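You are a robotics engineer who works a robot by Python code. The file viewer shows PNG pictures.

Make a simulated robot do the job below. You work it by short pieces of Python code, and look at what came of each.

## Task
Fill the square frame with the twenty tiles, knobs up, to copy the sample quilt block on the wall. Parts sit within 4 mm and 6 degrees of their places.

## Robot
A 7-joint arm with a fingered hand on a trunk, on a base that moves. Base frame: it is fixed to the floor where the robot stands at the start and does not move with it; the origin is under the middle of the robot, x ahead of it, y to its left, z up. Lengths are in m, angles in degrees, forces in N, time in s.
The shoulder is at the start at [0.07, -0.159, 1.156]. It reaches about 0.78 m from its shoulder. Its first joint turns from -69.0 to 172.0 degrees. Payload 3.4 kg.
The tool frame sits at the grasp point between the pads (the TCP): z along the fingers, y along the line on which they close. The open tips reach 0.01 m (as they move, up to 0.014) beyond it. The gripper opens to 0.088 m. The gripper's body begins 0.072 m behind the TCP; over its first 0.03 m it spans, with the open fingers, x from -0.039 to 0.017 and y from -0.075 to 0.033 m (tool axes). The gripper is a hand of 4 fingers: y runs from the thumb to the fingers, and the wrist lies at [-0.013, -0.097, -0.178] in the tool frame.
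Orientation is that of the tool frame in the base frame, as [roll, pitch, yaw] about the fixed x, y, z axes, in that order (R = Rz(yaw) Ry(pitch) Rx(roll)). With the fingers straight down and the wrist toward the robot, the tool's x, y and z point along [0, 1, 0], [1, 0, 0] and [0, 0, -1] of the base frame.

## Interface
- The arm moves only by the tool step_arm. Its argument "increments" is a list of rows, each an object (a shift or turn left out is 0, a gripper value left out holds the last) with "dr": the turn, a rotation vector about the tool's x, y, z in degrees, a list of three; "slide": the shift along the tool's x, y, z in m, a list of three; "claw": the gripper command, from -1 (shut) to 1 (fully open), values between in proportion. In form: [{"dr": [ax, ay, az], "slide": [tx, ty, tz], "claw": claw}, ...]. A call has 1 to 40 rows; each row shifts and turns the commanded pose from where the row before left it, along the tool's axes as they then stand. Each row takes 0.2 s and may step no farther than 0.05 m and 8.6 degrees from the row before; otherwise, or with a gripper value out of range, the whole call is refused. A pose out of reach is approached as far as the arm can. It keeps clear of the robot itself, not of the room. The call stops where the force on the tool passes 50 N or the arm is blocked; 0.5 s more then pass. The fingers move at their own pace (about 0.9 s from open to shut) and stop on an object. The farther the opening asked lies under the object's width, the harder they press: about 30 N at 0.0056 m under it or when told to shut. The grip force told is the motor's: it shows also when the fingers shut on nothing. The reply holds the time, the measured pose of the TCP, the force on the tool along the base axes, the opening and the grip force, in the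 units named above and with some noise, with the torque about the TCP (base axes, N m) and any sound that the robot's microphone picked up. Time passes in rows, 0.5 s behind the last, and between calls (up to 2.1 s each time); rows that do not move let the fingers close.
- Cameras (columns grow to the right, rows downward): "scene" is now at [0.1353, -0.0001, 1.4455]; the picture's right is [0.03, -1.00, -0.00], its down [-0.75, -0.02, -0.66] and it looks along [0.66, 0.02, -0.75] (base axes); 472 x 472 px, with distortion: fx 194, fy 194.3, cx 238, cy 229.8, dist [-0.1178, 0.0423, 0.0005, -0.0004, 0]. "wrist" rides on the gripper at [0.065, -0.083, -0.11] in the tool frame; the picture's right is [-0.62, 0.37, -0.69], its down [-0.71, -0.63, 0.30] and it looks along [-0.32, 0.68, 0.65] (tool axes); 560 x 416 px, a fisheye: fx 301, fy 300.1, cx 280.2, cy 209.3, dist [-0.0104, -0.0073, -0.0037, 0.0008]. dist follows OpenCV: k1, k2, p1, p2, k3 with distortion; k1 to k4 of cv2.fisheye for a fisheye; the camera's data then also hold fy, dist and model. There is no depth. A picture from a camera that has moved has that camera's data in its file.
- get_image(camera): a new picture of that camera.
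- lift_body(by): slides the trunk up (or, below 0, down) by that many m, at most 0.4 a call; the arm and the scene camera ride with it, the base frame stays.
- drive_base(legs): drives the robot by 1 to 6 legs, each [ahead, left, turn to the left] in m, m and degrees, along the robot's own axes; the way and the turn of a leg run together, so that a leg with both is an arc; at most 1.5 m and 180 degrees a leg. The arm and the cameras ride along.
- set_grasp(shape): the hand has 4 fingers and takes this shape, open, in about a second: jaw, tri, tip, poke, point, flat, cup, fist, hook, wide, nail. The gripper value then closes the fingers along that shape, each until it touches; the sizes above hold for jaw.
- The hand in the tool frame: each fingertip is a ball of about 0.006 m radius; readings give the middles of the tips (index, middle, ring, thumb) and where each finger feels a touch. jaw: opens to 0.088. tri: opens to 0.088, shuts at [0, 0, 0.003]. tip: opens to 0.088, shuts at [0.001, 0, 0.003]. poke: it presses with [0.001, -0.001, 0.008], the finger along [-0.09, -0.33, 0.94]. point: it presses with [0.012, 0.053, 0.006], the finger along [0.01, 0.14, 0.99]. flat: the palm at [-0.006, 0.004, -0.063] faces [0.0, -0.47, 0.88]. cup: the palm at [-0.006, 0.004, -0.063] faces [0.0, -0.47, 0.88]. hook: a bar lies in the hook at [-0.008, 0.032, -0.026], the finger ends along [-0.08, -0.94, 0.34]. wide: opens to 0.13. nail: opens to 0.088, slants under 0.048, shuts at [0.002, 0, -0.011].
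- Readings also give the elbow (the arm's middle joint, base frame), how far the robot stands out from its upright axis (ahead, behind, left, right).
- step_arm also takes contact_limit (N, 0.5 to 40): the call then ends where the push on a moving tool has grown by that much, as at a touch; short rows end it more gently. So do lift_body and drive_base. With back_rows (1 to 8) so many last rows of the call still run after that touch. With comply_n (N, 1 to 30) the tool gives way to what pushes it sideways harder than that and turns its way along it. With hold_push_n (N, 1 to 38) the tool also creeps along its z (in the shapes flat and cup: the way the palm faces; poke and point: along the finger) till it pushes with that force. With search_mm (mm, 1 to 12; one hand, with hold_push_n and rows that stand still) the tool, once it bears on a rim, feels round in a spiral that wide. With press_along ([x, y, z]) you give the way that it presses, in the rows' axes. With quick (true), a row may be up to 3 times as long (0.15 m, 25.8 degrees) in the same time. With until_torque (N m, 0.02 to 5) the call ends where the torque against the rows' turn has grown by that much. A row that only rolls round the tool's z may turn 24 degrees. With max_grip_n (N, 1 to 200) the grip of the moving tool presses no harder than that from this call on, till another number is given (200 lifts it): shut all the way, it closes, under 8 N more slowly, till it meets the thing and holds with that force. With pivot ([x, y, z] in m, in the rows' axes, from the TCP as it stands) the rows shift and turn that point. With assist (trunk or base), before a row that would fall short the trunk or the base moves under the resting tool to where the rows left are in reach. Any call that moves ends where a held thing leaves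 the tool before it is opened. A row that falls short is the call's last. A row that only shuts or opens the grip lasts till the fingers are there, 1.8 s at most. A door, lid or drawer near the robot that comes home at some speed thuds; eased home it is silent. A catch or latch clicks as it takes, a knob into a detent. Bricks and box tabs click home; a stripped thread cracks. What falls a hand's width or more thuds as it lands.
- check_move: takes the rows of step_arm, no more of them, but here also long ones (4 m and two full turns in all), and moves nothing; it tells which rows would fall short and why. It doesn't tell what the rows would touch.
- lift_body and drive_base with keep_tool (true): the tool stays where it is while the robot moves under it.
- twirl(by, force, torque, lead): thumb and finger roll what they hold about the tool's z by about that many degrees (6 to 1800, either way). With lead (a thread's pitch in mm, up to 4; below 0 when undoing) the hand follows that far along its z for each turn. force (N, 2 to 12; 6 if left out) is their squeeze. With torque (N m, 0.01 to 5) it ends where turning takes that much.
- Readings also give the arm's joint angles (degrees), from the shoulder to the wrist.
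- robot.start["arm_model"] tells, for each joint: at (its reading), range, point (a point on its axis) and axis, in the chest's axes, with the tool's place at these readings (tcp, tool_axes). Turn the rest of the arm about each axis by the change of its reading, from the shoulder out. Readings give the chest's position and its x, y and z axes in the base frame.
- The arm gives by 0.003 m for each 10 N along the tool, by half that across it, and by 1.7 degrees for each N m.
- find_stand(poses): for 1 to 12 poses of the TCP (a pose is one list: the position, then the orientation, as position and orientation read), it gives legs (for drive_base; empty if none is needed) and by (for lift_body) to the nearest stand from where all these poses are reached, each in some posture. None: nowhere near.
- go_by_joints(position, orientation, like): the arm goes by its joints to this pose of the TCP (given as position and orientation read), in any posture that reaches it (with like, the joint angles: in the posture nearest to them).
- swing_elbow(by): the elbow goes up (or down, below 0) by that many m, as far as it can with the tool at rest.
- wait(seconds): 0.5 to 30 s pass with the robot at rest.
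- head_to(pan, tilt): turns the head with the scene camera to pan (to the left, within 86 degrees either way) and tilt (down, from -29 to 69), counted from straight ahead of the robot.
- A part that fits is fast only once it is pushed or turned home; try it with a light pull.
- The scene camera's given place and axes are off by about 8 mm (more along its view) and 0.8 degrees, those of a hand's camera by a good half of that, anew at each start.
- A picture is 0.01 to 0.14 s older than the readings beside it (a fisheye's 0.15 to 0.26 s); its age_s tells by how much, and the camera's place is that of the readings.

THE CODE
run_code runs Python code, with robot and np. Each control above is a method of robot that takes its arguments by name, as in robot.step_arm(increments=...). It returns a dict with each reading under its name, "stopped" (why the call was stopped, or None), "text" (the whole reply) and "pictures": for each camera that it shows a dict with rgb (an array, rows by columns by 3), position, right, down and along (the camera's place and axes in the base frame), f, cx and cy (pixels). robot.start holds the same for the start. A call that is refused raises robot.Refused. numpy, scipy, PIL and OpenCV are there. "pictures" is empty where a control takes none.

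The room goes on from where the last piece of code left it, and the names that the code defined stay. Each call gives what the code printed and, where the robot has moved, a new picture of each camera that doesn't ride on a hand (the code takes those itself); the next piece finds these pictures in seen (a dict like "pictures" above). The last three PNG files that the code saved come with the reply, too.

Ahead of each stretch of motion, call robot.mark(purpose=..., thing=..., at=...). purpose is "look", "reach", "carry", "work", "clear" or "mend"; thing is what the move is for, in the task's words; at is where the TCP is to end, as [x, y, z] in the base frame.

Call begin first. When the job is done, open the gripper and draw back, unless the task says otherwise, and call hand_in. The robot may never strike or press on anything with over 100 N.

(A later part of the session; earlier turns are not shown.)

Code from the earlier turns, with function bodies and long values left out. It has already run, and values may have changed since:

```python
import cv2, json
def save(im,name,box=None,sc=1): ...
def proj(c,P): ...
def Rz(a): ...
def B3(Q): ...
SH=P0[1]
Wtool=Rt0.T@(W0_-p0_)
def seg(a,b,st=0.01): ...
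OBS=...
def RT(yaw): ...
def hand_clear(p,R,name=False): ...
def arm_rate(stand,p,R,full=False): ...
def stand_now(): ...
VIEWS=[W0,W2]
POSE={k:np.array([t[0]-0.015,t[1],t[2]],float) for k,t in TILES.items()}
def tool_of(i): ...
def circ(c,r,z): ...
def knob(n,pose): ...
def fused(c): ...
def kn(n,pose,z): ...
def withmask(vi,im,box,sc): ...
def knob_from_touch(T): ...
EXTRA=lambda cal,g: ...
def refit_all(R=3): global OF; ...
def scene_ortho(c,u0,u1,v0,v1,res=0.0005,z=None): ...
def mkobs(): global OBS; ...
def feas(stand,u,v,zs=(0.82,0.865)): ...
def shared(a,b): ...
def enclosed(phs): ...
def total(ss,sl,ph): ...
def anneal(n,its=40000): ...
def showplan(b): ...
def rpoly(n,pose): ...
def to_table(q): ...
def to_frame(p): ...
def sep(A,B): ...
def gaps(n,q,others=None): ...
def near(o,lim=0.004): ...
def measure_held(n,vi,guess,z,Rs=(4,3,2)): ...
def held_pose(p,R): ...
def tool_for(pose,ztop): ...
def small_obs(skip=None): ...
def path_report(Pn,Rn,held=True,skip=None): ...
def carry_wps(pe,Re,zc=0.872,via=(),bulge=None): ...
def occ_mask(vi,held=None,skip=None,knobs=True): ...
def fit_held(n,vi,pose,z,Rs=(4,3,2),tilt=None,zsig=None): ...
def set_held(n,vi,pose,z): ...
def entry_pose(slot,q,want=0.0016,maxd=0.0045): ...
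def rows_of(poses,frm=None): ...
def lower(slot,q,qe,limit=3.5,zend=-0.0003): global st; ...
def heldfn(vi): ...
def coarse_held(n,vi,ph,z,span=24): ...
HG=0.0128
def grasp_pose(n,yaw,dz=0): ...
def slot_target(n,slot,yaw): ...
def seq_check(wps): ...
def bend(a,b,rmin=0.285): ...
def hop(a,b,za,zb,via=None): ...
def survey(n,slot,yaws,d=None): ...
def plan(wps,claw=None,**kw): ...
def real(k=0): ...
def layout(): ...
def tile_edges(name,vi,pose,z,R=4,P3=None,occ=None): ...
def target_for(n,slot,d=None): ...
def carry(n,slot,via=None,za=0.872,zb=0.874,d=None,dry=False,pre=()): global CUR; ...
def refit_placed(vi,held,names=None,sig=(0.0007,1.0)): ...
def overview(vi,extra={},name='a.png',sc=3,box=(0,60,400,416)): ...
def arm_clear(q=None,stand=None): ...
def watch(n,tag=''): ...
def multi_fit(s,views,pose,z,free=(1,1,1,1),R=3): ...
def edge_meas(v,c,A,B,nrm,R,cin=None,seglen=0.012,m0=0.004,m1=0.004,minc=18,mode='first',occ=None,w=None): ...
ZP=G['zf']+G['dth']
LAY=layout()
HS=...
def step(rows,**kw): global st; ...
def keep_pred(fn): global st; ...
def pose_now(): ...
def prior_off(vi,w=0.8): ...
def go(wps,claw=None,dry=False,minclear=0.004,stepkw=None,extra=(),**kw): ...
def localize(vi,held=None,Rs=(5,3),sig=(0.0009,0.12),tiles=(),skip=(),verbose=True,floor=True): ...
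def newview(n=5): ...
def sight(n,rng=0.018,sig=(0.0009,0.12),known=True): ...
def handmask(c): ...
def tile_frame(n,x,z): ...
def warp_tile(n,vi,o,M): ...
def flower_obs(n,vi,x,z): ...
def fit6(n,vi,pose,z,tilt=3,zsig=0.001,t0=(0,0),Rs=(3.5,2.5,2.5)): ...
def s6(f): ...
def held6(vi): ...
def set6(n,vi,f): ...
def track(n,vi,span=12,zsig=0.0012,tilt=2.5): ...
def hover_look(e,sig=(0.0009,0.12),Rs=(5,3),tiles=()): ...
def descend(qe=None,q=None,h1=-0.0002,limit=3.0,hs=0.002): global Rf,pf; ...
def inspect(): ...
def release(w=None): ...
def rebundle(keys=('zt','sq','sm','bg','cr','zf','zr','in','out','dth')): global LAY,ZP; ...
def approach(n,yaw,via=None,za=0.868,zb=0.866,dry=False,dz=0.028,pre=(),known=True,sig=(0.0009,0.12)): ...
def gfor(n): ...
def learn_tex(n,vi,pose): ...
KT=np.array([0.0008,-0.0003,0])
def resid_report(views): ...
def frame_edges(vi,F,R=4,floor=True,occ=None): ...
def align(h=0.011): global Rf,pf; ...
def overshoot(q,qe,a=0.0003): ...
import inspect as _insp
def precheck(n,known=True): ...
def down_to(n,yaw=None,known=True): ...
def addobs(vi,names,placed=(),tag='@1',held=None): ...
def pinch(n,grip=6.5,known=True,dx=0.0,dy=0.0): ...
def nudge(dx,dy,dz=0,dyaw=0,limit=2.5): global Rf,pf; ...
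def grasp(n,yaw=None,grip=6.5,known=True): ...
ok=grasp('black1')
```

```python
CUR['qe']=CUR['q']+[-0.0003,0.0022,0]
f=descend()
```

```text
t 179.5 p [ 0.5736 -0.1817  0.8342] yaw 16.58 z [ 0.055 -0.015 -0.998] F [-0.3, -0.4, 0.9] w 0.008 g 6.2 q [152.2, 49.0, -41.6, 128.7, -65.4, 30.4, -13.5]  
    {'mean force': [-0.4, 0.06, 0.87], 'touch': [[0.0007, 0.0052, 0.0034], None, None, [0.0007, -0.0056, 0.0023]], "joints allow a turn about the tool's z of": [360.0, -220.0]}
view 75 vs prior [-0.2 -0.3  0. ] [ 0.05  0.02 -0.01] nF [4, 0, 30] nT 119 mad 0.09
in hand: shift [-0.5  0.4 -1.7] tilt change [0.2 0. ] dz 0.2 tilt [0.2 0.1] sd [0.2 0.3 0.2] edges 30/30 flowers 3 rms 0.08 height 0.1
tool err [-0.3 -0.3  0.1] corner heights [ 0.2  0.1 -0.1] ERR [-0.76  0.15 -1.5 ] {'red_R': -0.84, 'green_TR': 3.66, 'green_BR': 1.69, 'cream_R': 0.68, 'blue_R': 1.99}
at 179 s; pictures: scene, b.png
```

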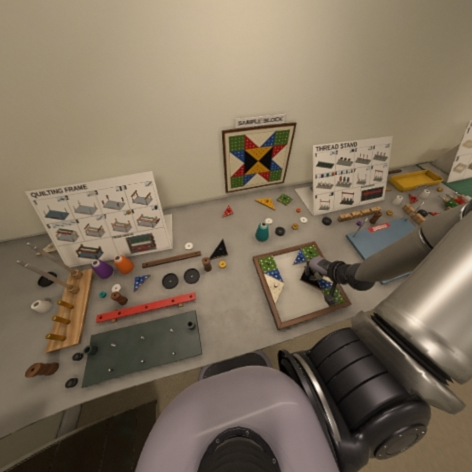

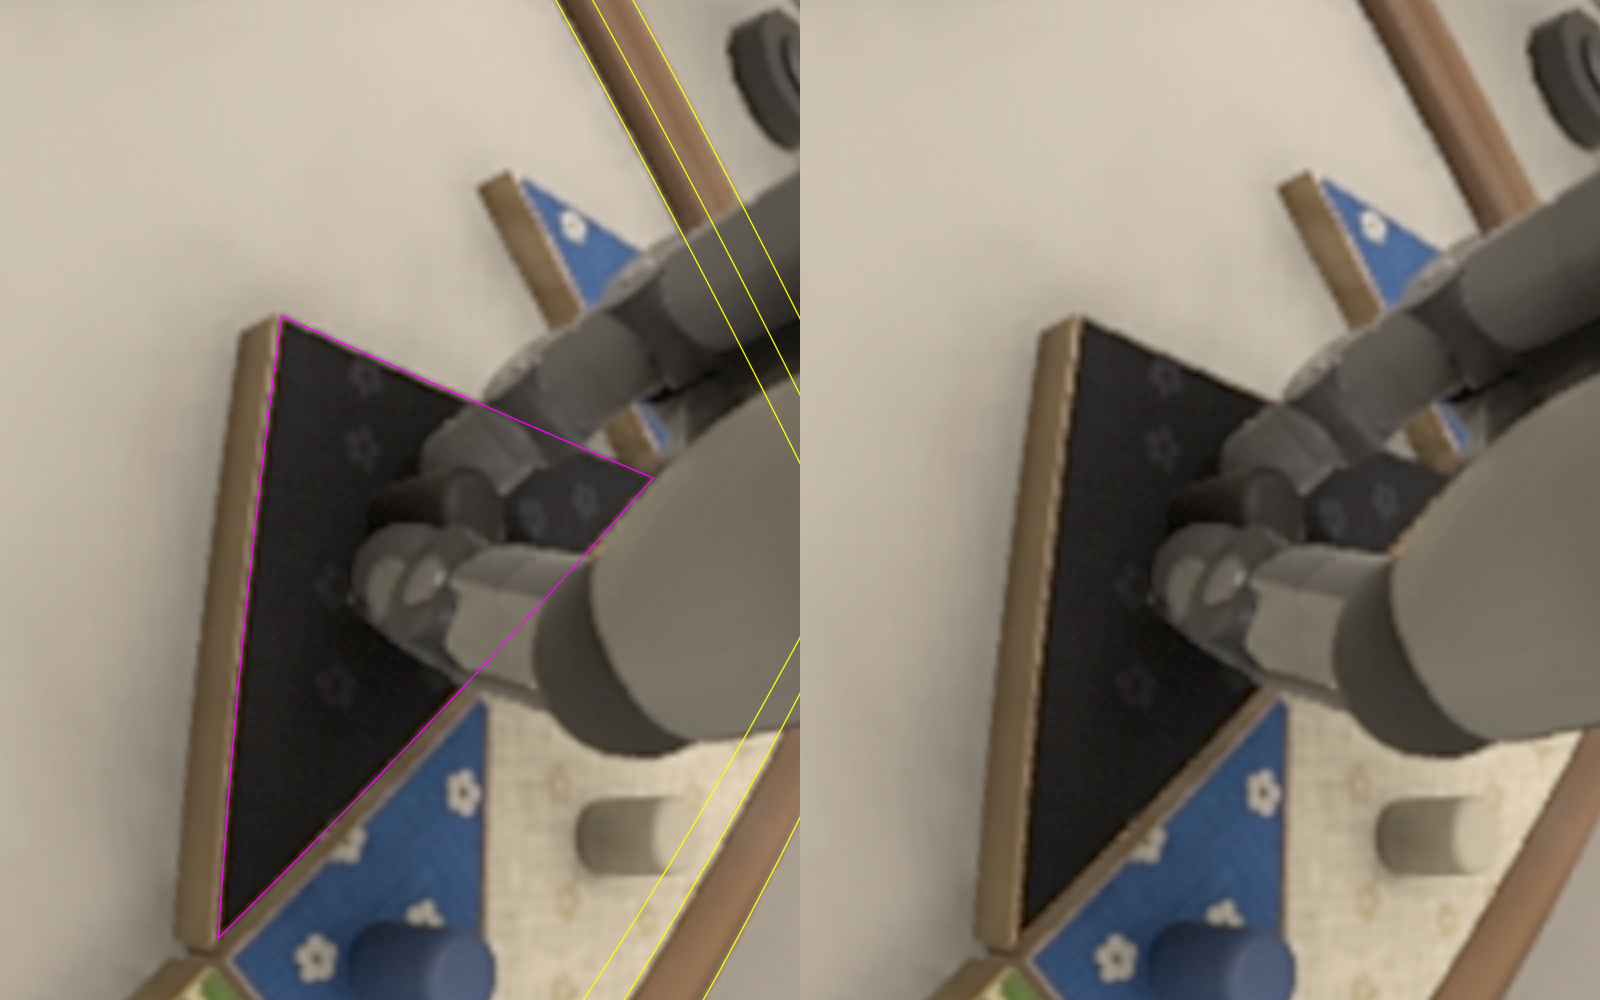

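```python
f=nudge(0.0008,-0.0001,0.0003,1.7)
```

```text
t 180.4 p [ 0.5738 -0.1817  0.8341] yaw 18.09 z [ 0.059 -0.012 -0.998] F [-0.2, -0.4, 0.7] w 0.008 g 6.2 q [152.7, 49.4, -41.8, 128.1, -68.6, 29.6, -12.0]  
    {'mean force': [-0.59, 0.4, 1.48], 'touch': [[0.0012, 0.0054, 0.0023], None, None, [0.0009, -0.0056, 0.0024]], "joints allow a turn about the tool's z of": [360.0, -220.0]}
view 76 vs prior [-0.5  0.  -0.4] [ 0.13  0.06 -0.18] nF [4, 0, 31] nT 120 mad 0.10
in hand: shift [-0.2 -0.1 -1.3] tilt change [ 0.2 -0.1] dz -0.0 tilt [0.5 0. ] sd [0.2 0.3 0.2] edges 30/30 flowers 3 rms 0.09 height -0.0
tool err [-0.6  0.  -0.4] corner heights [ 0.3 -0.2 -0.2] ERR [-0.62  0.06 -1.34] {'red_R': -0.78, 'green_TR': 3.46, 'green_BR': 1.63, 'cream_R': 0.6, 'blue_R': 1.9}
at 180 s; pictures: scene, b.png
```

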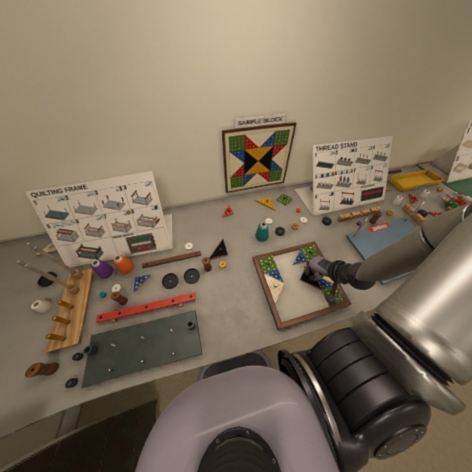

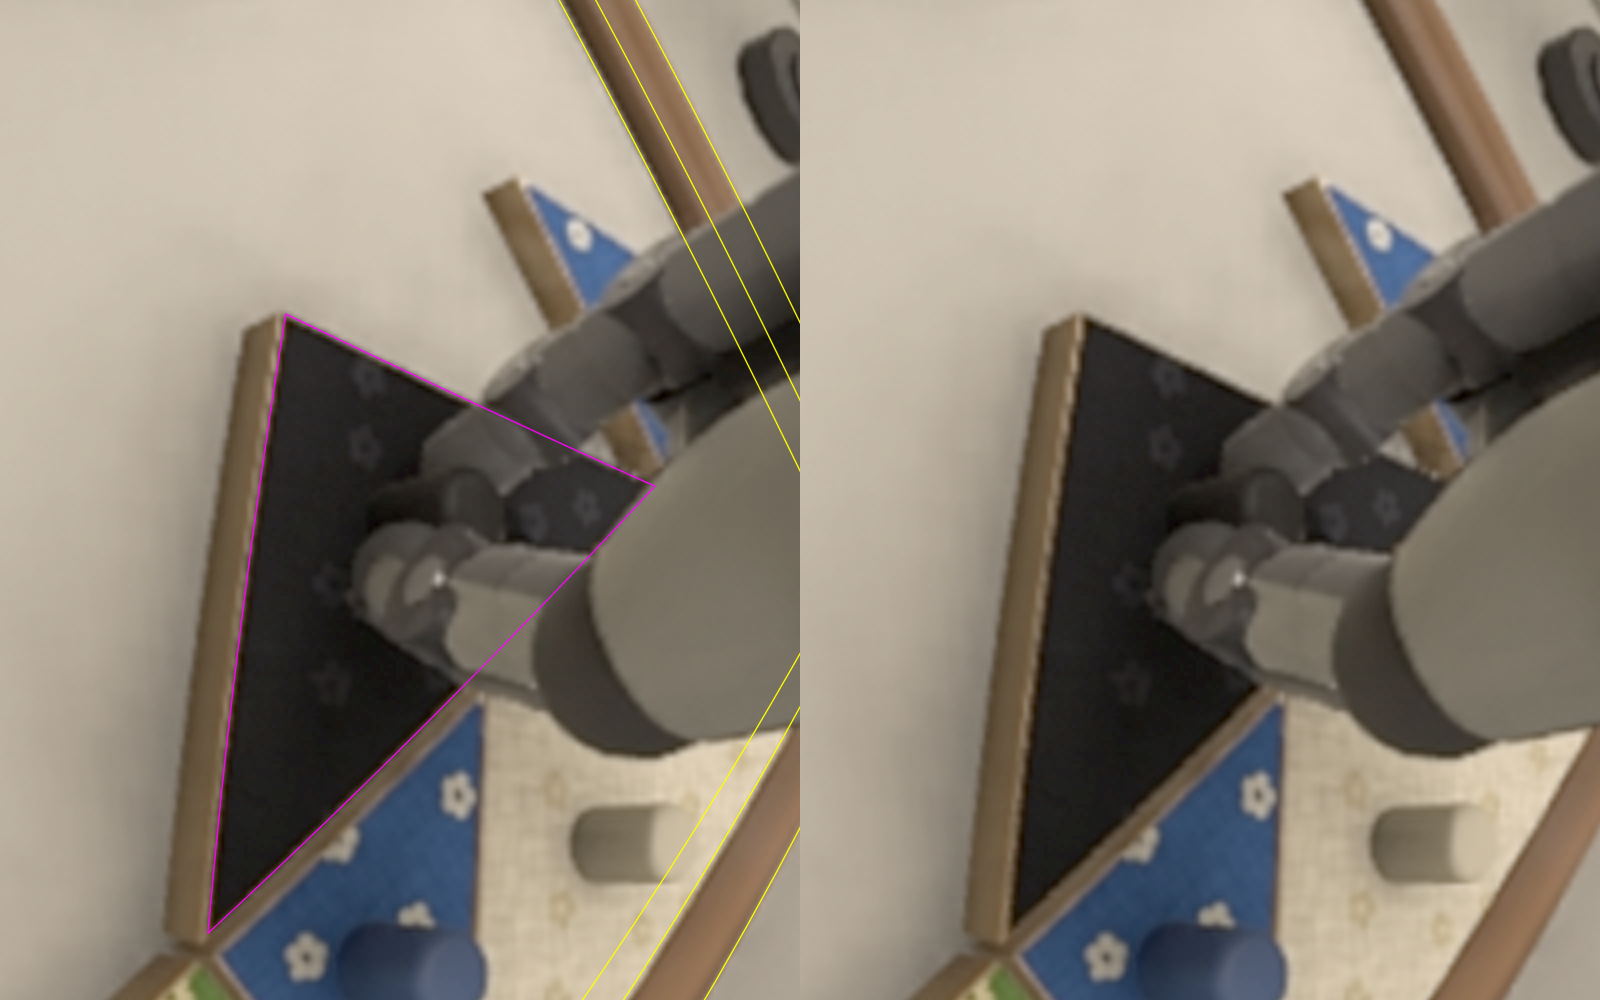

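```python
f=nudge(0.0003,0.0002,0.0016,0.0)
```

```text
t 181.4 p [ 0.5754 -0.182   0.8345] yaw 18.09 z [ 0.059 -0.012 -0.998] F [0.1, 0.3, -1.1] w 0.0071 g 6.7 q [153.0, 49.1, -41.8, 128.1, -68.9, 29.3, -11.5]  
    {'mean force': [-0.36, 0.31, -0.19], 'touch': [[0.0019, 0.0057, 0.0023], None, None, [0.0008, -0.0061, 0.0024]], "joints allow a turn about the tool's z of": [360.0, -210.0]}
view 77 vs prior [ 0.7 -0.3 -0.1] [0.09 0.04 0.08] nF [4, 0, 31] nT 117 mad 0.09
in hand: shift [ 0.1 -0.   0.5] tilt change [ 0.5 -0.7] dz -0.3 tilt [ 1.1 -0.6] sd [0.2 0.3 0.2] edges 30/30 flowers 3 rms 0.12 height 1.0
tool err [ 1.  -0.4 -0.2] corner heights [1.7 0.1 1.3] ERR [ 0.9  -0.05 -0.63] {'red_R': -0.21, 'green_TR': 1.71, 'green_BR': 3.36, 'cream_R': 0.51, 'blue_R': 1.19, 'blue_T': 2.41}
at 181 s; pictures: scene, b.png
```

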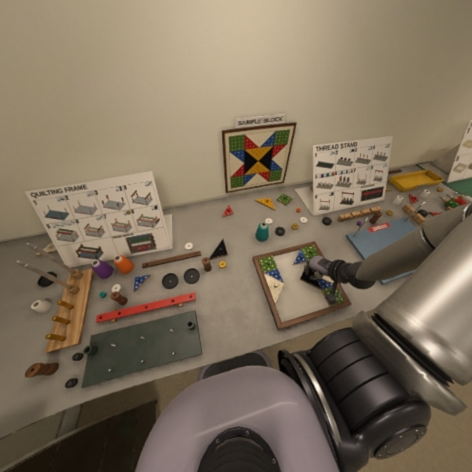

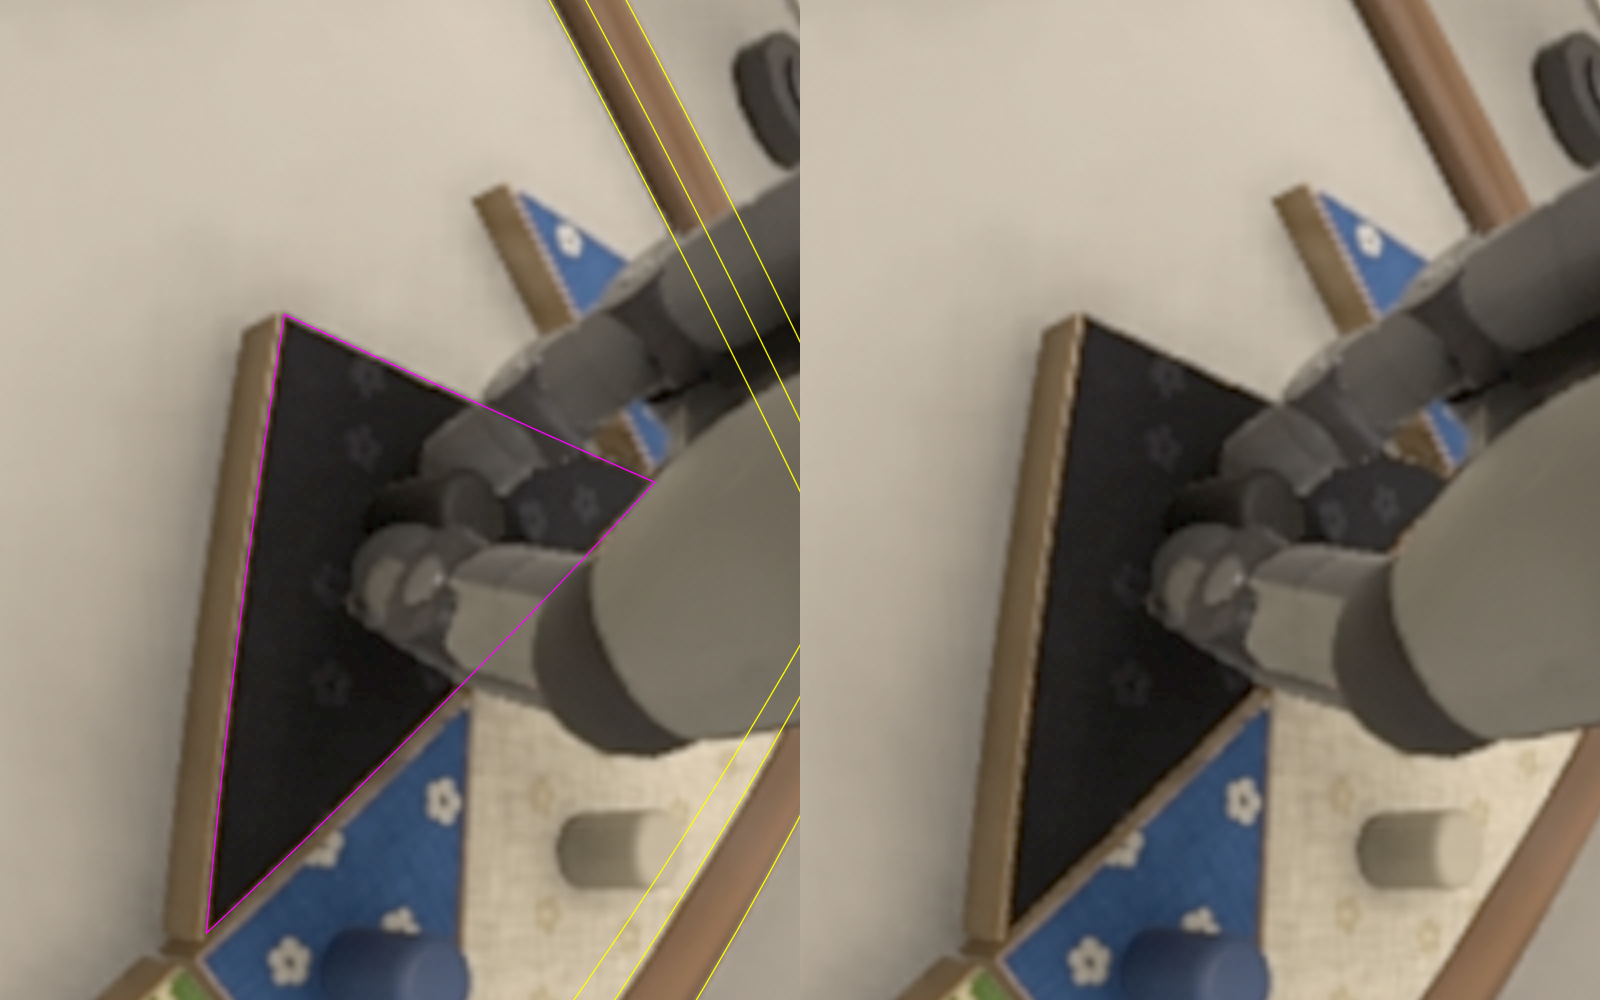

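```python
f=nudge(-0.0003,0,-0.001,0.3)
if abs(f['err'][2])<1.2 and np.abs(f['err'][:2]).max()<0.0012: f=release()
```

```text
t 182.4 p [ 0.5737 -0.1814  0.8351] yaw 18.78 z [ 0.055 -0.015 -0.998] F [0.0, 0.7, -0.3] w 0.0072 g 6.6 q [153.0, 49.3, -41.9, 127.9, -69.8, 29.3, -11.2]  
    {'mean force': [0.3, 0.67, -0.25], 'touch': [[0.0009, 0.0054, 0.0033], None, None, [0.0013, -0.006, 0.0039]], "joints allow a turn about the tool's z of": [360.0, -210.0]}
view 78 vs prior [-0.1  0.3  0.2] [ 0.16 -0.03  0.03] nF [4, 0, 31] nT 118 mad 0.08
in hand: shift [ 0.  -0.1  1. ] tilt change [-0.1  0.6] dz 0.1 tilt [ 1. -0.] sd [0.2 0.3 0.2] edges 30/30 flowers 3 rms 0.12 height 0.6
tool err [-0.4  0.2  0.4] corner heights [1.2 0.3 0.3] ERR [0.15 0.03 0.91] {'red_R': 0.91, 'green_TR': 1.95, 'green_BR': 3.12, 'cream_R': 0.57, 'blue_R': -0.23, 'blue_T': 2.1}
t 184.1 p [ 0.5738 -0.1814  0.8351] yaw 18.79 z [ 0.057 -0.012 -0.998] F [0.7, 0.2, -0.1] w 0.0223 g 0.0 q [153.0, 49.3, -41.9, 127.9, -69.8, 29.3, -11.2]  
    {'mean force': [-0.02, -0.02, 0.16], "joints allow a turn about the tool's z of": [360.0, -210.0]}
view 79 vs prior [ 0.2  0.  -0.1] [ 0.13 -0.01 -0.03] nF [4, 0, 30] nT 110 mad 0.09
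released ERR [ 0.59 -0.51  0.37] 29 / 29 flat? dz 0.4 tilt [0.4 0.3] sd [0.2 0.4 0.3] edges 29/29 flowers 1 rms 0.04 {'red_R': 0.29, 'green_TR': 1.69, 'green_BR': 3.37, 'cream_R': 0.03, 'blue_R': -0.24, 'blue_T': 2.04} refit {'green_BR': ([0.1, 0.1, 0.0], 6, 6), 'cream_R': ([-0.1, -0.0, -0.1], 16, 16), 'blue_R': ([0.0, -0.1, 0.3], 7, 7), 'green_TL': ([0.1, 0.2, -0.0], 19, 19), 'cream_L': ([-0.0, 0.0, -0.0], 44, 44), 'blue_L': ([0.1, 0.2, -0.0], 20, 20)}
at 184 s; pictures: scene, b.png, a.png
```

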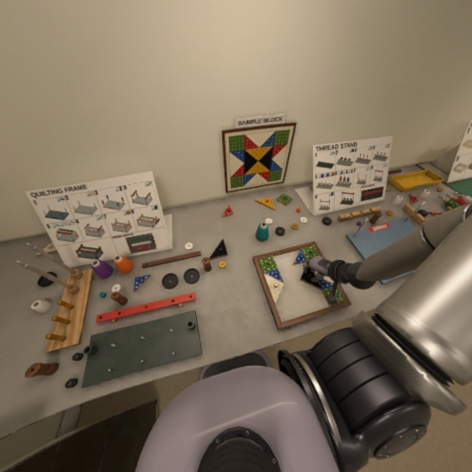

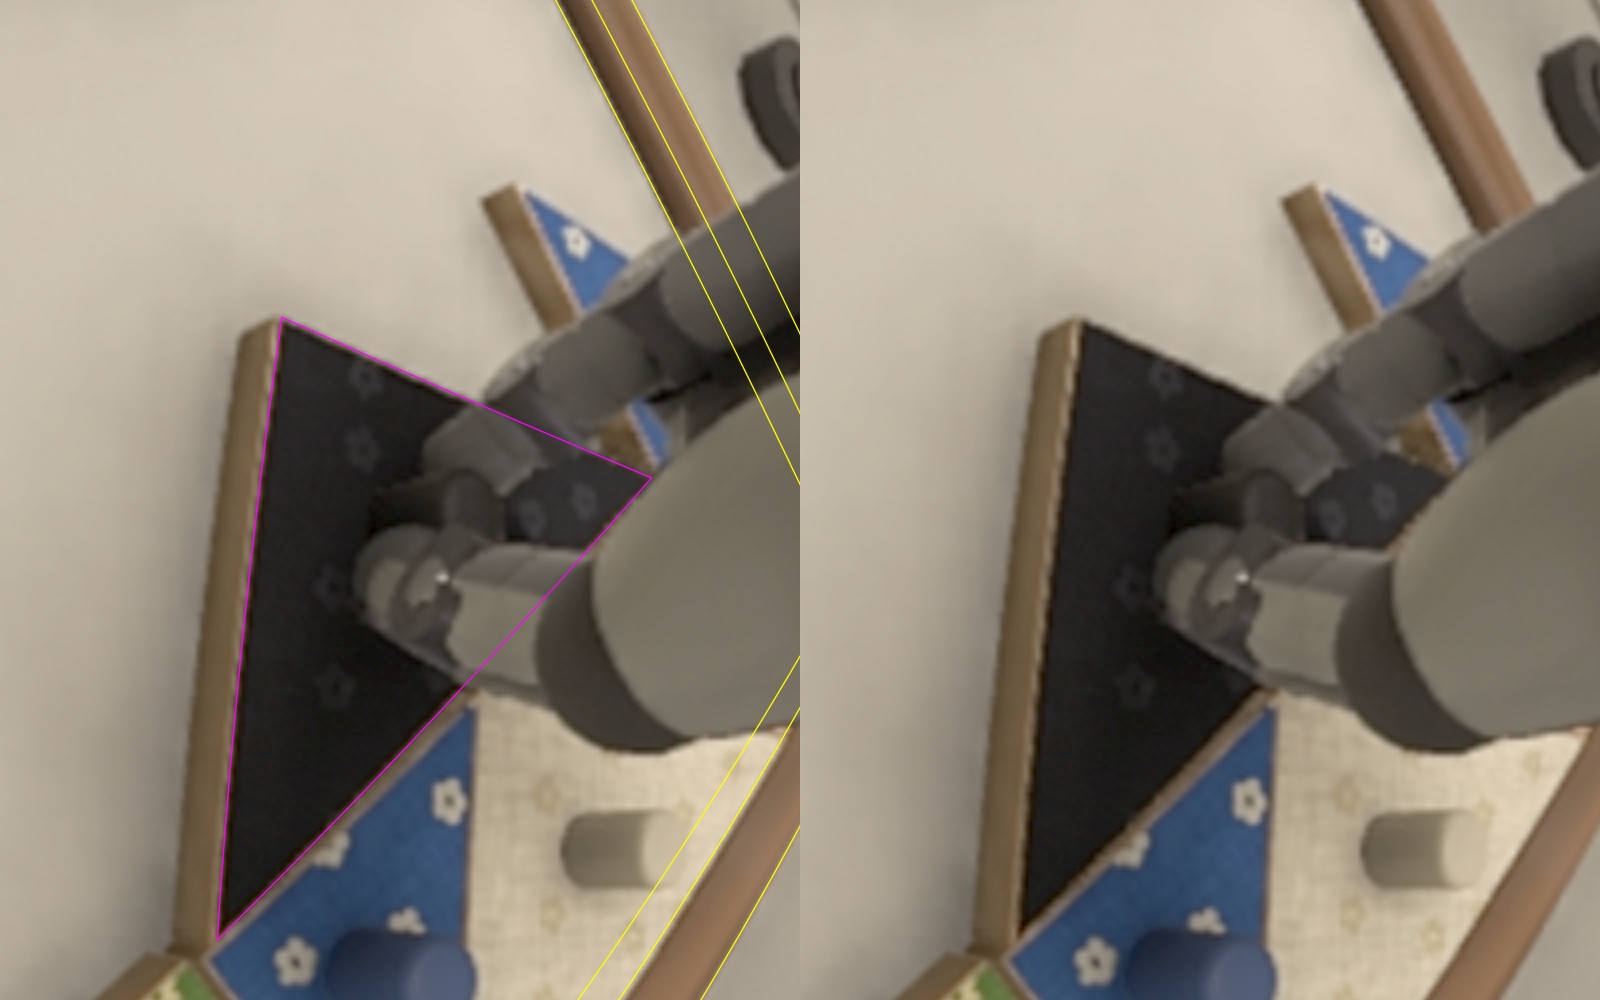

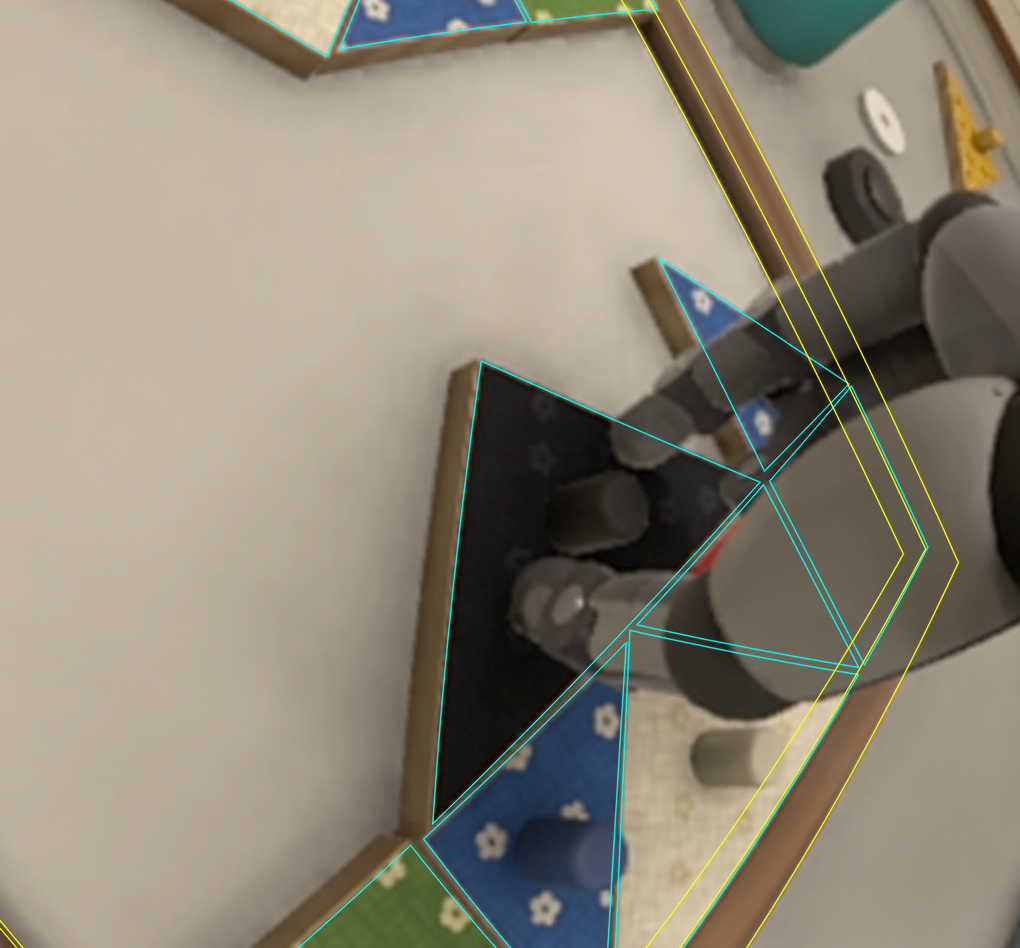

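```python
print(SH,Wtool,stand_now())
```

```text
[ 0.0696 -0.157   0.0005] [-0.0126 -0.0968 -0.1778] (np.float64(0.2517263086956506), np.float64(0.15004787739405728), np.float64(-0.07943014805709936), 1.1556)
at 184 s; pictures: none, as the robot has not moved
```

```python
print({k:(v.min(0).round(3).tolist(),v.max(0).round(3).tolist()) for k,v in OBS.items()})
def best_yaw(stand,n,slot,d=None,yaws=range(-150,151,10),minc=0.018):
    d=slot_target(n,slot,0) if d is None else d;T=to_table(LAY[slot]);T[2]=POSE[n][2]+d;kp=knob(n,T);out=[]
    for y in yaws:
        g=grasp_pose(n,y)
        if hand_clear(*g)<minc: continue
        a=arm_rate(stand,*g,True)
        if not a or a[5]>0.555: continue
        e=(np.r_[kp,ZP+HG],RT(y+d));b=arm_rate(stand,*e,True)
        if not b or b[5]>0.555 or b[5]<0.275: continue
        out.append((round(float(min(a[0],b[0])),3),y,round(float(a[5]),2),round(float(b[5]),2),float(hand_clear(*g).round(3))))
    return out
jobs=[('cream4','cream_T'),('red4','red_T'),('red3','red_B'),('yellow2','yellow_T'),('green4','green_BL')]
res_=[]
for u in (0.28,0.34):
  for v in (-0.36,-0.42,-0.48,-0.54):
    for h in (0,15,30,45):
        s=(u,v,h,1.156);o=[best_yaw(s,n,sl,yaws=range(-135,136,15)) for n,sl in jobs]
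        print(s[:3],[(len(x),max(x)[:2]) if x else None for x in o])
```

```text
{'boardL': ([0.83, 0.27, 0.801], [0.985, 0.695, 1.068]), 'boardR': ([0.835, -0.772, 0.801], [0.98, -0.348, 1.068]), 'wall': ([1.045, -1.3, 0.801], [1.055, 1.05, 1.3]), 'rodsL': ([0.735, 0.632, 0.801], [0.793, 0.632, 1.035]), 'rodsR': ([0.495, -0.755, 0.801], [0.69, -0.456, 0.94]), 'teal': ([0.758, -0.116, 0.801], [0.814, -0.06, 0.888]), 'orange': ([0.761, 0.433, 0.801], [0.815, 0.487, 0.886]), 'purple': ([0.762, 0.513, 0.801], [0.816, 0.567, 0.886]), 'spools': ([0.496, -1.016, 0.801], [0.823, 0.738, 0.866]), 'low': ([0.49, -1.2, 0.801], [0.97, 0.68, 0.876])}
(0.28, -0.36, 0) [None, None, None, None, None]
(0.28, -0.36, 15) [(3, (0.06, 60)), None, None, None, None]
(0.28, -0.36, 30) [(12, (0.081, 15)), (5, (0.047, -135)), None, None, None]
(0.28, -0.36, 45) [(10, (0.079, -120)), (6, (0.074, -60)), None, None, None]
(0.28, -0.42, 0) [None, None, None, None, None]
(0.28, -0.42, 15) [(7, (0.03, 105)), None, None, None, None]
(0.28, -0.42, 30) [(12, (0.087, 135)), None, (1, (0.037, 15)), None, None]
(0.28, -0.42, 45) [(14, (0.089, 0)), (9, (0.077, -135)), None, None, None]
(0.28, -0.48, 0) [None, None, None, None, None]
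(0.28, -0.48, 15) [(3, (0.005, 90)), None, None, None, None]
(0.28, -0.48, 30) [(10, (0.076, 90)), None, (2, (0.028, 45)), None, None]
(0.28, -0.48, 45) [(17, (0.104, 135)), (4, (0.027, 15)), (4, (0.071, 30)), None, None]
(0.28, -0.54, 0) [None, None, None, None, None]
(0.28, -0.54, 15) [None, None, None, None, None]
(0.28, -0.54, 30) [(6, (0.042, 90)), (3, (0.021, 120)), None, None, None]
(0.28, -0.54, 45) [(14, (0.103, 105)), (5, (0.081, 135)), (5, (0.074, 60)), None, None]
(0.34, -0.36, 0) [None, None, None, None, None]
(0.34, -0.36, 15) [(5, (0.044, 75)), None, None, None, None]
(0.34, -0.36, 30) [(5, (0.048, 30)), (2, (0.04, -135)), None, None, None]
(0.34, -0.36, 45) [(10, (0.075, -120)), (7, (0.071, -135)), None, None, None]
(0.34, -0.42, 0) [None, None, None, None, None]
(0.34, -0.42, 15) [(5, (0.013, 120)), None, None, None, None]
(0.34, -0.42, 30) [(9, (0.09, 75)), (1, (0.008, -135)), None, None, None]
(0.34, -0.42, 45) [(16, (0.102, 135)), (9, (0.075, -135)), None, None, None]
(0.34, -0.48, 0) [None, None, None, None, None]
(0.34, -0.48, 15) [None, None, None, None, None]
(0.34, -0.48, 30) [(7, (0.058, 105)), (3, (0.032, 135)), None, None, None]
(0.34, -0.48, 45) [(19, (0.107, 120)), (3, (0.072, 135)), (3, (0.055, 45)), None, None]
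(0.34, -0.54, 0) [None, None, None, None, None]
(0.34, -0.54, 15) [None, None, None, None, None]
(0.34, -0.54, 30) [(6, (0.023, 105)), (2, (0.004, 135)), None, None, None]
(0.34, -0.54, 45) [(12, (0.101, 105)), (4, (0.075, 135)), (3, (0.033, 60)), None, None]
at 184 s; pictures: none, as the robot has not moved
```

```python
print([j['range'] for j in robot.start['arm_model']['joints']] if 'joints' in robot.start['arm_model'] else robot.start['arm_model'])
print(HS.round(3))
for n,sl in jobs:
    print(n,[(y,float(hand_clear(*grasp_pose(n,y),True)[0]),str(hand_clear(*grasp_pose(n,y),True)[1])[:6]) for y in range(-135,91,15)])
```

```text
{'at': [141.51, 12.52, -64.96, 104.82, -97.92, 59.56, 67.96], 'range': [[-66.0, 170.0], [-23.0, 147.0], [-147.0, 147.0], [2.0, 144.0], [-164.0, 164.0], [-115.0, 115.0], [-172.0, 172.0]], 'point': [[0.0696, -0.0903, 0.0004], [0.0696, -0.157, 0.0005], [0.1205, -0.1751, 0.0647], [0.2454, -0.2426, 0.2026], [0.2681, -0.3299, 0.1648], [0.2775, -0.489, 0.046], [0.3106, -0.4891, 0.0021]], 'axis': [[0.0, -1.0, 0.0016], [0.783, -0.001, -0.6221], [0.6073, -0.2156, 0.7647], [0.7664, 0.4125, -0.4924], [0.047, -0.8005, -0.5975], [0.7401, -0.3738, 0.5591], [0.6022, -0.0018, -0.7984]], 'slides': [False, False, False, False, False, False, False], 'tcp': [0.3744, -0.4768, -0.1318], 'tool_axes': [[-0.0001, 1.0, -0.0023], [1.0, 0.0001, 0.0005], [0.0005, -0.0023, -1.0]]}
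[[ 0.     0.018  0.     0.008]
 [ 0.    -0.018  0.     0.008]
 [ 0.006  0.035 -0.02   0.012]
 [ 0.006  0.048 -0.04   0.012]
 [ 0.006  0.035 -0.06   0.012]
 [ 0.006  0.02  -0.08   0.012]
 [-0.01   0.048 -0.04   0.012]
 [-0.01   0.035 -0.06   0.012]
 [-0.01   0.02  -0.08   0.012]
 [-0.026  0.048 -0.04   0.012]
 [-0.026  0.035 -0.06   0.012]
 [-0.026  0.02  -0.08   0.012]
 [ 0.    -0.032 -0.02   0.012]
 [ 0.    -0.04  -0.04   0.015]
 [ 0.    -0.04  -0.065  0.02 ]
 [-0.011 -0.045 -0.09   0.032]
 [-0.011  0.    -0.09   0.032]
 [-0.012 -0.055 -0.12   0.042]
 [-0.013 -0.075 -0.15   0.045]
 [-0.013 -0.097 -0.178  0.05 ]
 [ 0.065 -0.083 -0.11   0.03 ]
 [ 0.04  -0.085 -0.125  0.025]
 [-0.012  0.    -0.04   0.014]
 [-0.024  0.    -0.047  0.012]]
cream4 [(-135, 0.056, 'low'), (-120, 0.05, 'low'), (-105, 0.046, 'low'), (-90, 0.045, 'low'), (-75, 0.043, 'low'), (-60, 0.042, 'low'), (-45, 0.04, 'rodsR'), (-30, 0.04, 'rodsR'), (-15, 0.056, 'rodsR'), (0, 0.071, 'low'), (15, 0.066, 'low'), (30, 0.056, 'low'), (45, 0.048, 'low'), (60, 0.042, 'low'), (75, 0.039, 'low'), (90, 0.039, 'low')]
red4 [(-135, 0.018, 'low'), (-120, 0.016, 'low'), (-105, 0.016, 'low'), (-90, 0.019, 'low'), (-75, 0.022, 'low'), (-60, 0.021, 'low'), (-45, 0.024, 'low'), (-30, 0.029, 'low'), (-15, 0.037, 'low'), (0, 0.029, 'low'), (15, 0.021, 'low'), (30, 0.016, 'low'), (45, 0.014, 'low'), (60, 0.013, 'low'), (75, 0.016, 'low'), (90, 0.021, 'low')]
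red3 [(-135, 0.021, 'spools'), (-120, 0.011, 'spools'), (-105, 0.003, 'spools'), (-90, 0.002, 'spools'), (-75, 0.002, 'spools'), (-60, 0.001, 'spools'), (-45, 0.001, 'spools'), (-30, 0.01, 'spools'), (-15, 0.023, 'spools'), (0, 0.026, 'low'), (15, 0.023, 'low'), (30, 0.023, 'low'), (45, 0.024, 'low'), (60, 0.018, 'spools'), (75, 0.01, 'spools'), (90, 0.007, 'spools')]
yellow2 [(-135, -0.02, 'boardR'), (-120, -0.037, 'boardR'), (-105, -0.041, 'boardR'), (-90, -0.038, 'boardR'), (-75, -0.027, 'boardR'), (-60, -0.024, 'boardR'), (-45, -0.029, 'boardR'), (-30, -0.006, 'boardR'), (-15, 0.004, 'boardR'), (0, 0.014, 'boardR'), (15, 0.017, 'boardR'), (30, 0.017, 'boardR'), (45, 0.017, 'boardR'), (60, 0.016, 'boardR'), (75, 0.014, 'boardR'), (90, 0.011, 'boardR')]
green4 [(-135, -0.035, 'wall'), (-120, -0.019, 'wall'), (-105, -0.028, 'wall'), (-90, -0.022, 'wall'), (-75, 0.002, 'wall'), (-60, 0.028, 'wall'), (-45, 0.023, 'wall'), (-30, 0.016, 'wall'), (-15, 0.013, 'wall'), (0, 0.013, 'wall'), (15, 0.009, 'wall'), (30, -0.008, 'boardR'), (45, -0.023, 'boardR'), (60, -0.04, 'boardR'), (75, -0.036, 'boardR'), (90, -0.029, 'boardR')]
at 184 s; pictures: none, as the robot has not moved
```

```python
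import time
src=_insp.getsource(arm_rate).replace('Q[:,2]<30','Q[:,2]<42');exec(src,globals())
jobs=[('cream4','cream_T',range(-90,91,15),0.03),('red4','red_T',range(-90,61,15),0.018),('red3','red_B',range(-15,61,15),0.017),('yellow2','yellow_T',range(0,61,15),0.012),('green4','green_BL',range(-60,1,15),0.012)]
t0=time.time()
for h in (20,30,40,50):
  for u in (0.29,0.32,0.35):
    for v in (-0.40,-0.44,-0.48,-0.52,-0.56):
        s=(u,v,h,1.156);o=[best_yaw(s,n,sl,yaws=ys,minc=mc) for n,sl,ys,mc in jobs]
        if all(o[:4]): print(s[:3],[(len(x),)+max(x)[:4] if x else None for x in o])
print(time.time()-t0)
```

```text
(0.29, -0.44, 30) [(13, 0.089, 90, 0.52, 0.44), (2, 0.007, 15, 0.49, 0.48), (4, 0.067, 30, 0.55, 0.33), (3, 0.082, 30, 0.55, 0.37), None]
(0.29, -0.44, 40) [(13, 0.105, 0, 0.45, 0.38), (5, 0.049, 15, 0.51, 0.45), (3, 0.041, 15, 0.54, 0.29), (3, 0.082, 30, 0.55, 0.34), None]
(0.29, -0.48, 40) [(13, 0.1, 90, 0.5, 0.44), (3, 0.028, 15, 0.48, 0.49), (4, 0.079, 30, 0.53, 0.33), (4, 0.086, 45, 0.55, 0.39), None]
(0.29, -0.52, 40) [(11, 0.093, 90, 0.46, 0.47), (1, 0.011, 15, 0.44, 0.53), (6, 0.1, 30, 0.5, 0.37), (5, 0.088, 60, 0.55, 0.43), None]
(0.32, -0.44, 40) [(13, 0.086, 0, 0.45, 0.37), (6, 0.04, 15, 0.51, 0.44), (2, 0.044, 30, 0.55, 0.29), (4, 0.083, 45, 0.55, 0.34), None]
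(0.32, -0.48, 40) [(13, 0.101, 90, 0.5, 0.42), (3, 0.018, 15, 0.47, 0.48), (5, 0.088, 45, 0.54, 0.35), (5, 0.088, 60, 0.55, 0.39), None]
(0.32, -0.52, 40) [(11, 0.103, 75, 0.45, 0.43), (1, 0.002, 15, 0.43, 0.52), (6, 0.083, 45, 0.51, 0.38), (5, 0.088, 60, 0.53, 0.42), None]
(0.35, -0.44, 40) [(13, 0.078, 0, 0.45, 0.37), (8, 0.024, -90, 0.4, 0.55), (2, 0.024, 30, 0.54, 0.29), (4, 0.074, 45, 0.53, 0.33), None]
(0.35, -0.48, 40) [(13, 0.092, 90, 0.49, 0.4), (2, 0.007, 15, 0.46, 0.48), (5, 0.079, 60, 0.55, 0.36), (5, 0.088, 60, 0.53, 0.38), None]
(0.29, -0.48, 50) [(13, 0.104, -15, 0.41, 0.41), (5, 0.08, 15, 0.5, 0.46), (4, 0.058, 30, 0.55, 0.31), (3, 0.082, 30, 0.53, 0.35), None]
(0.29, -0.52, 50) [(12, 0.097, -15, 0.38, 0.44), (3, 0.059, 15, 0.46, 0.5), (5, 0.102, 45, 0.54, 0.36), (4, 0.086, 45, 0.53, 0.39), None]
(0.29, -0.56, 50) [(11, 0.105, 90, 0.45, 0.47), (1, 0.04, 15, 0.43, 0.53), (6, 0.112, 30, 0.49, 0.38), (5, 0.088, 60, 0.54, 0.44), None]
(0.32, -0.48, 50) [(13, 0.087, -30, 0.39, 0.42), (6, 0.071, 15, 0.49, 0.45), (4, 0.052, 30, 0.54, 0.3), (4, 0.086, 45, 0.54, 0.35), None]
(0.32, -0.52, 50) [(13, 0.084, 90, 0.48, 0.42), (3, 0.049, 15, 0.46, 0.49), (6, 0.105, 60, 0.55, 0.37), (5, 0.086, 45, 0.51, 0.38), None]
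(0.32, -0.56, 50) [(11, 0.105, 90, 0.45, 0.45), (2, 0.031, 15, 0.42, 0.53), (6, 0.11, 30, 0.47, 0.37), (5, 0.088, 60, 0.51, 0.43), None]
(0.35, -0.48, 50) [(13, 0.066, -45, 0.38, 0.44), (6, 0.05, 15, 0.49, 0.45), (5, 0.061, 45, 0.55, 0.31), (5, 0.079, 60, 0.54, 0.35), None]
(0.35, -0.52, 50) [(13, 0.073, 90, 0.48, 0.41), (3, 0.038, 15, 0.45, 0.49), (6, 0.105, 60, 0.53, 0.37), (5, 0.086, 45, 0.49, 0.37), None]
(0.35, -0.56, 50) [(11, 0.105, 90, 0.44, 0.44), (2, 0.021, 15, 0.41, 0.53), (6, 0.096, 60, 0.5, 0.4), (5, 0.086, 45, 0.47, 0.4), None]
39.91957211494446
at 184 s; pictures: none, as the robot has not moved
```

```python
c0=robot.start['pictures']['scene'];print(c0['position'],c0['along'])
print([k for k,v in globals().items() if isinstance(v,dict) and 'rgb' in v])
def overlay_floor(c,stands,sc=2):
    im=cv2.resize(np.ascontiguousarray(c['rgb']),None,fx=sc,fy=sc,interpolation=cv2.INTER_CUBIC);im=(255*(im/255.)**0.6).astype(np.uint8)
    for s in stands:
        P=np.array([[.25,.26,0],[.25,-.26,0],[-.25,-.26,0],[-.25,.26,0]])@Rz(s[2]).T+[s[0],s[1],0]
        X=np.vstack([seg(a,b,0.02) for a,b in zip(P,np.roll(P,-1,0))]);uv=proj(c,np.array([B3(x) for x in X]))
        for p in uv: cv2.circle(im,(int(p[0]*sc),int(p[1]*sc)),2,(255,0,0),-1)
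    return im
save(overlay_floor(c0,[(0.31,-0.48,50),(0.32,0.38,90)]),'a.png')
```

```text
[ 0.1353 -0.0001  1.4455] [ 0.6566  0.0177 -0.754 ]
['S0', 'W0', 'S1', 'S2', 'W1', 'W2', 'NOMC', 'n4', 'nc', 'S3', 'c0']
at 184 s; pictures: a.png
```

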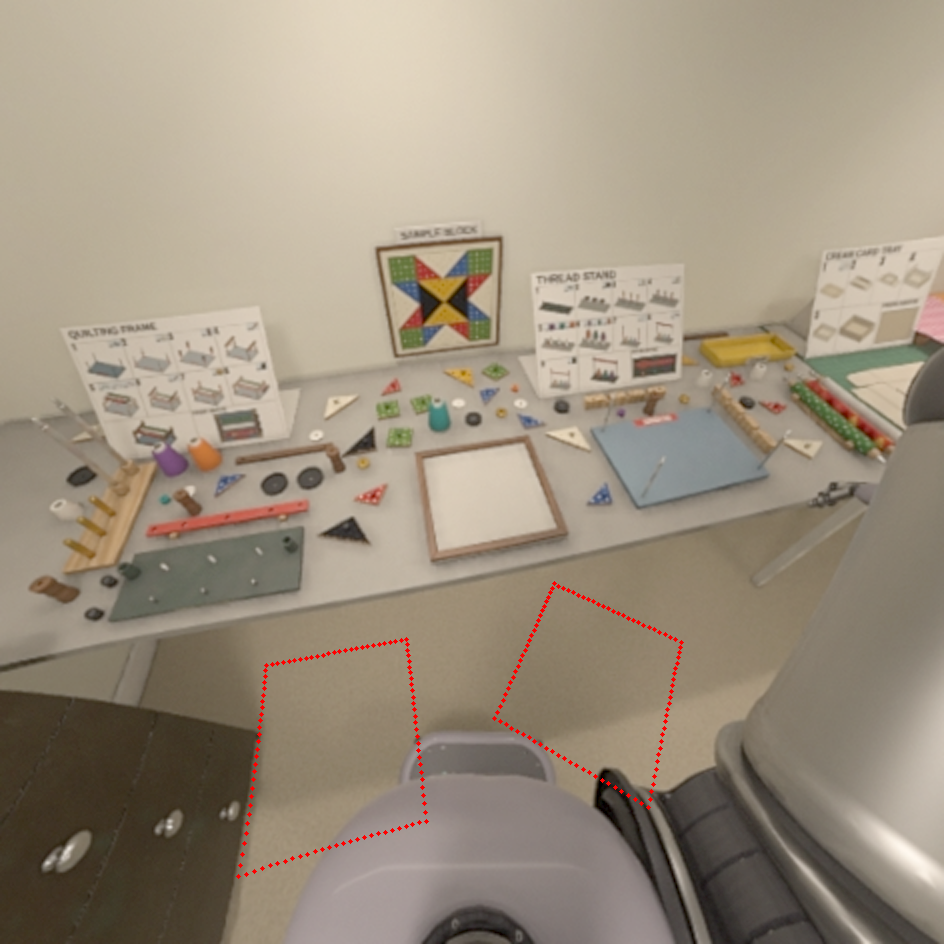

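```python
def raw(vi,sc=1,gamma=0.6):
    im=VIEWS[vi]['rgb'];im=cv2.resize(np.ascontiguousarray(im),None,fx=sc,fy=sc,interpolation=cv2.INTER_CUBIC);return (255*(np.clip(im,0,255)/255.)**gamma).astype(np.uint8)
ids=[0,1,2,3,4,5,6,7,8,9,10,12]
save(np.vstack([np.hstack([raw(i) for i in ids[k:k+3]]) for k in range(0,12,3)]),'a.png')
save(raw(71,3)[600:,700:],'b.png')
```

```text
at 184 s; pictures: a.png, b.png
```

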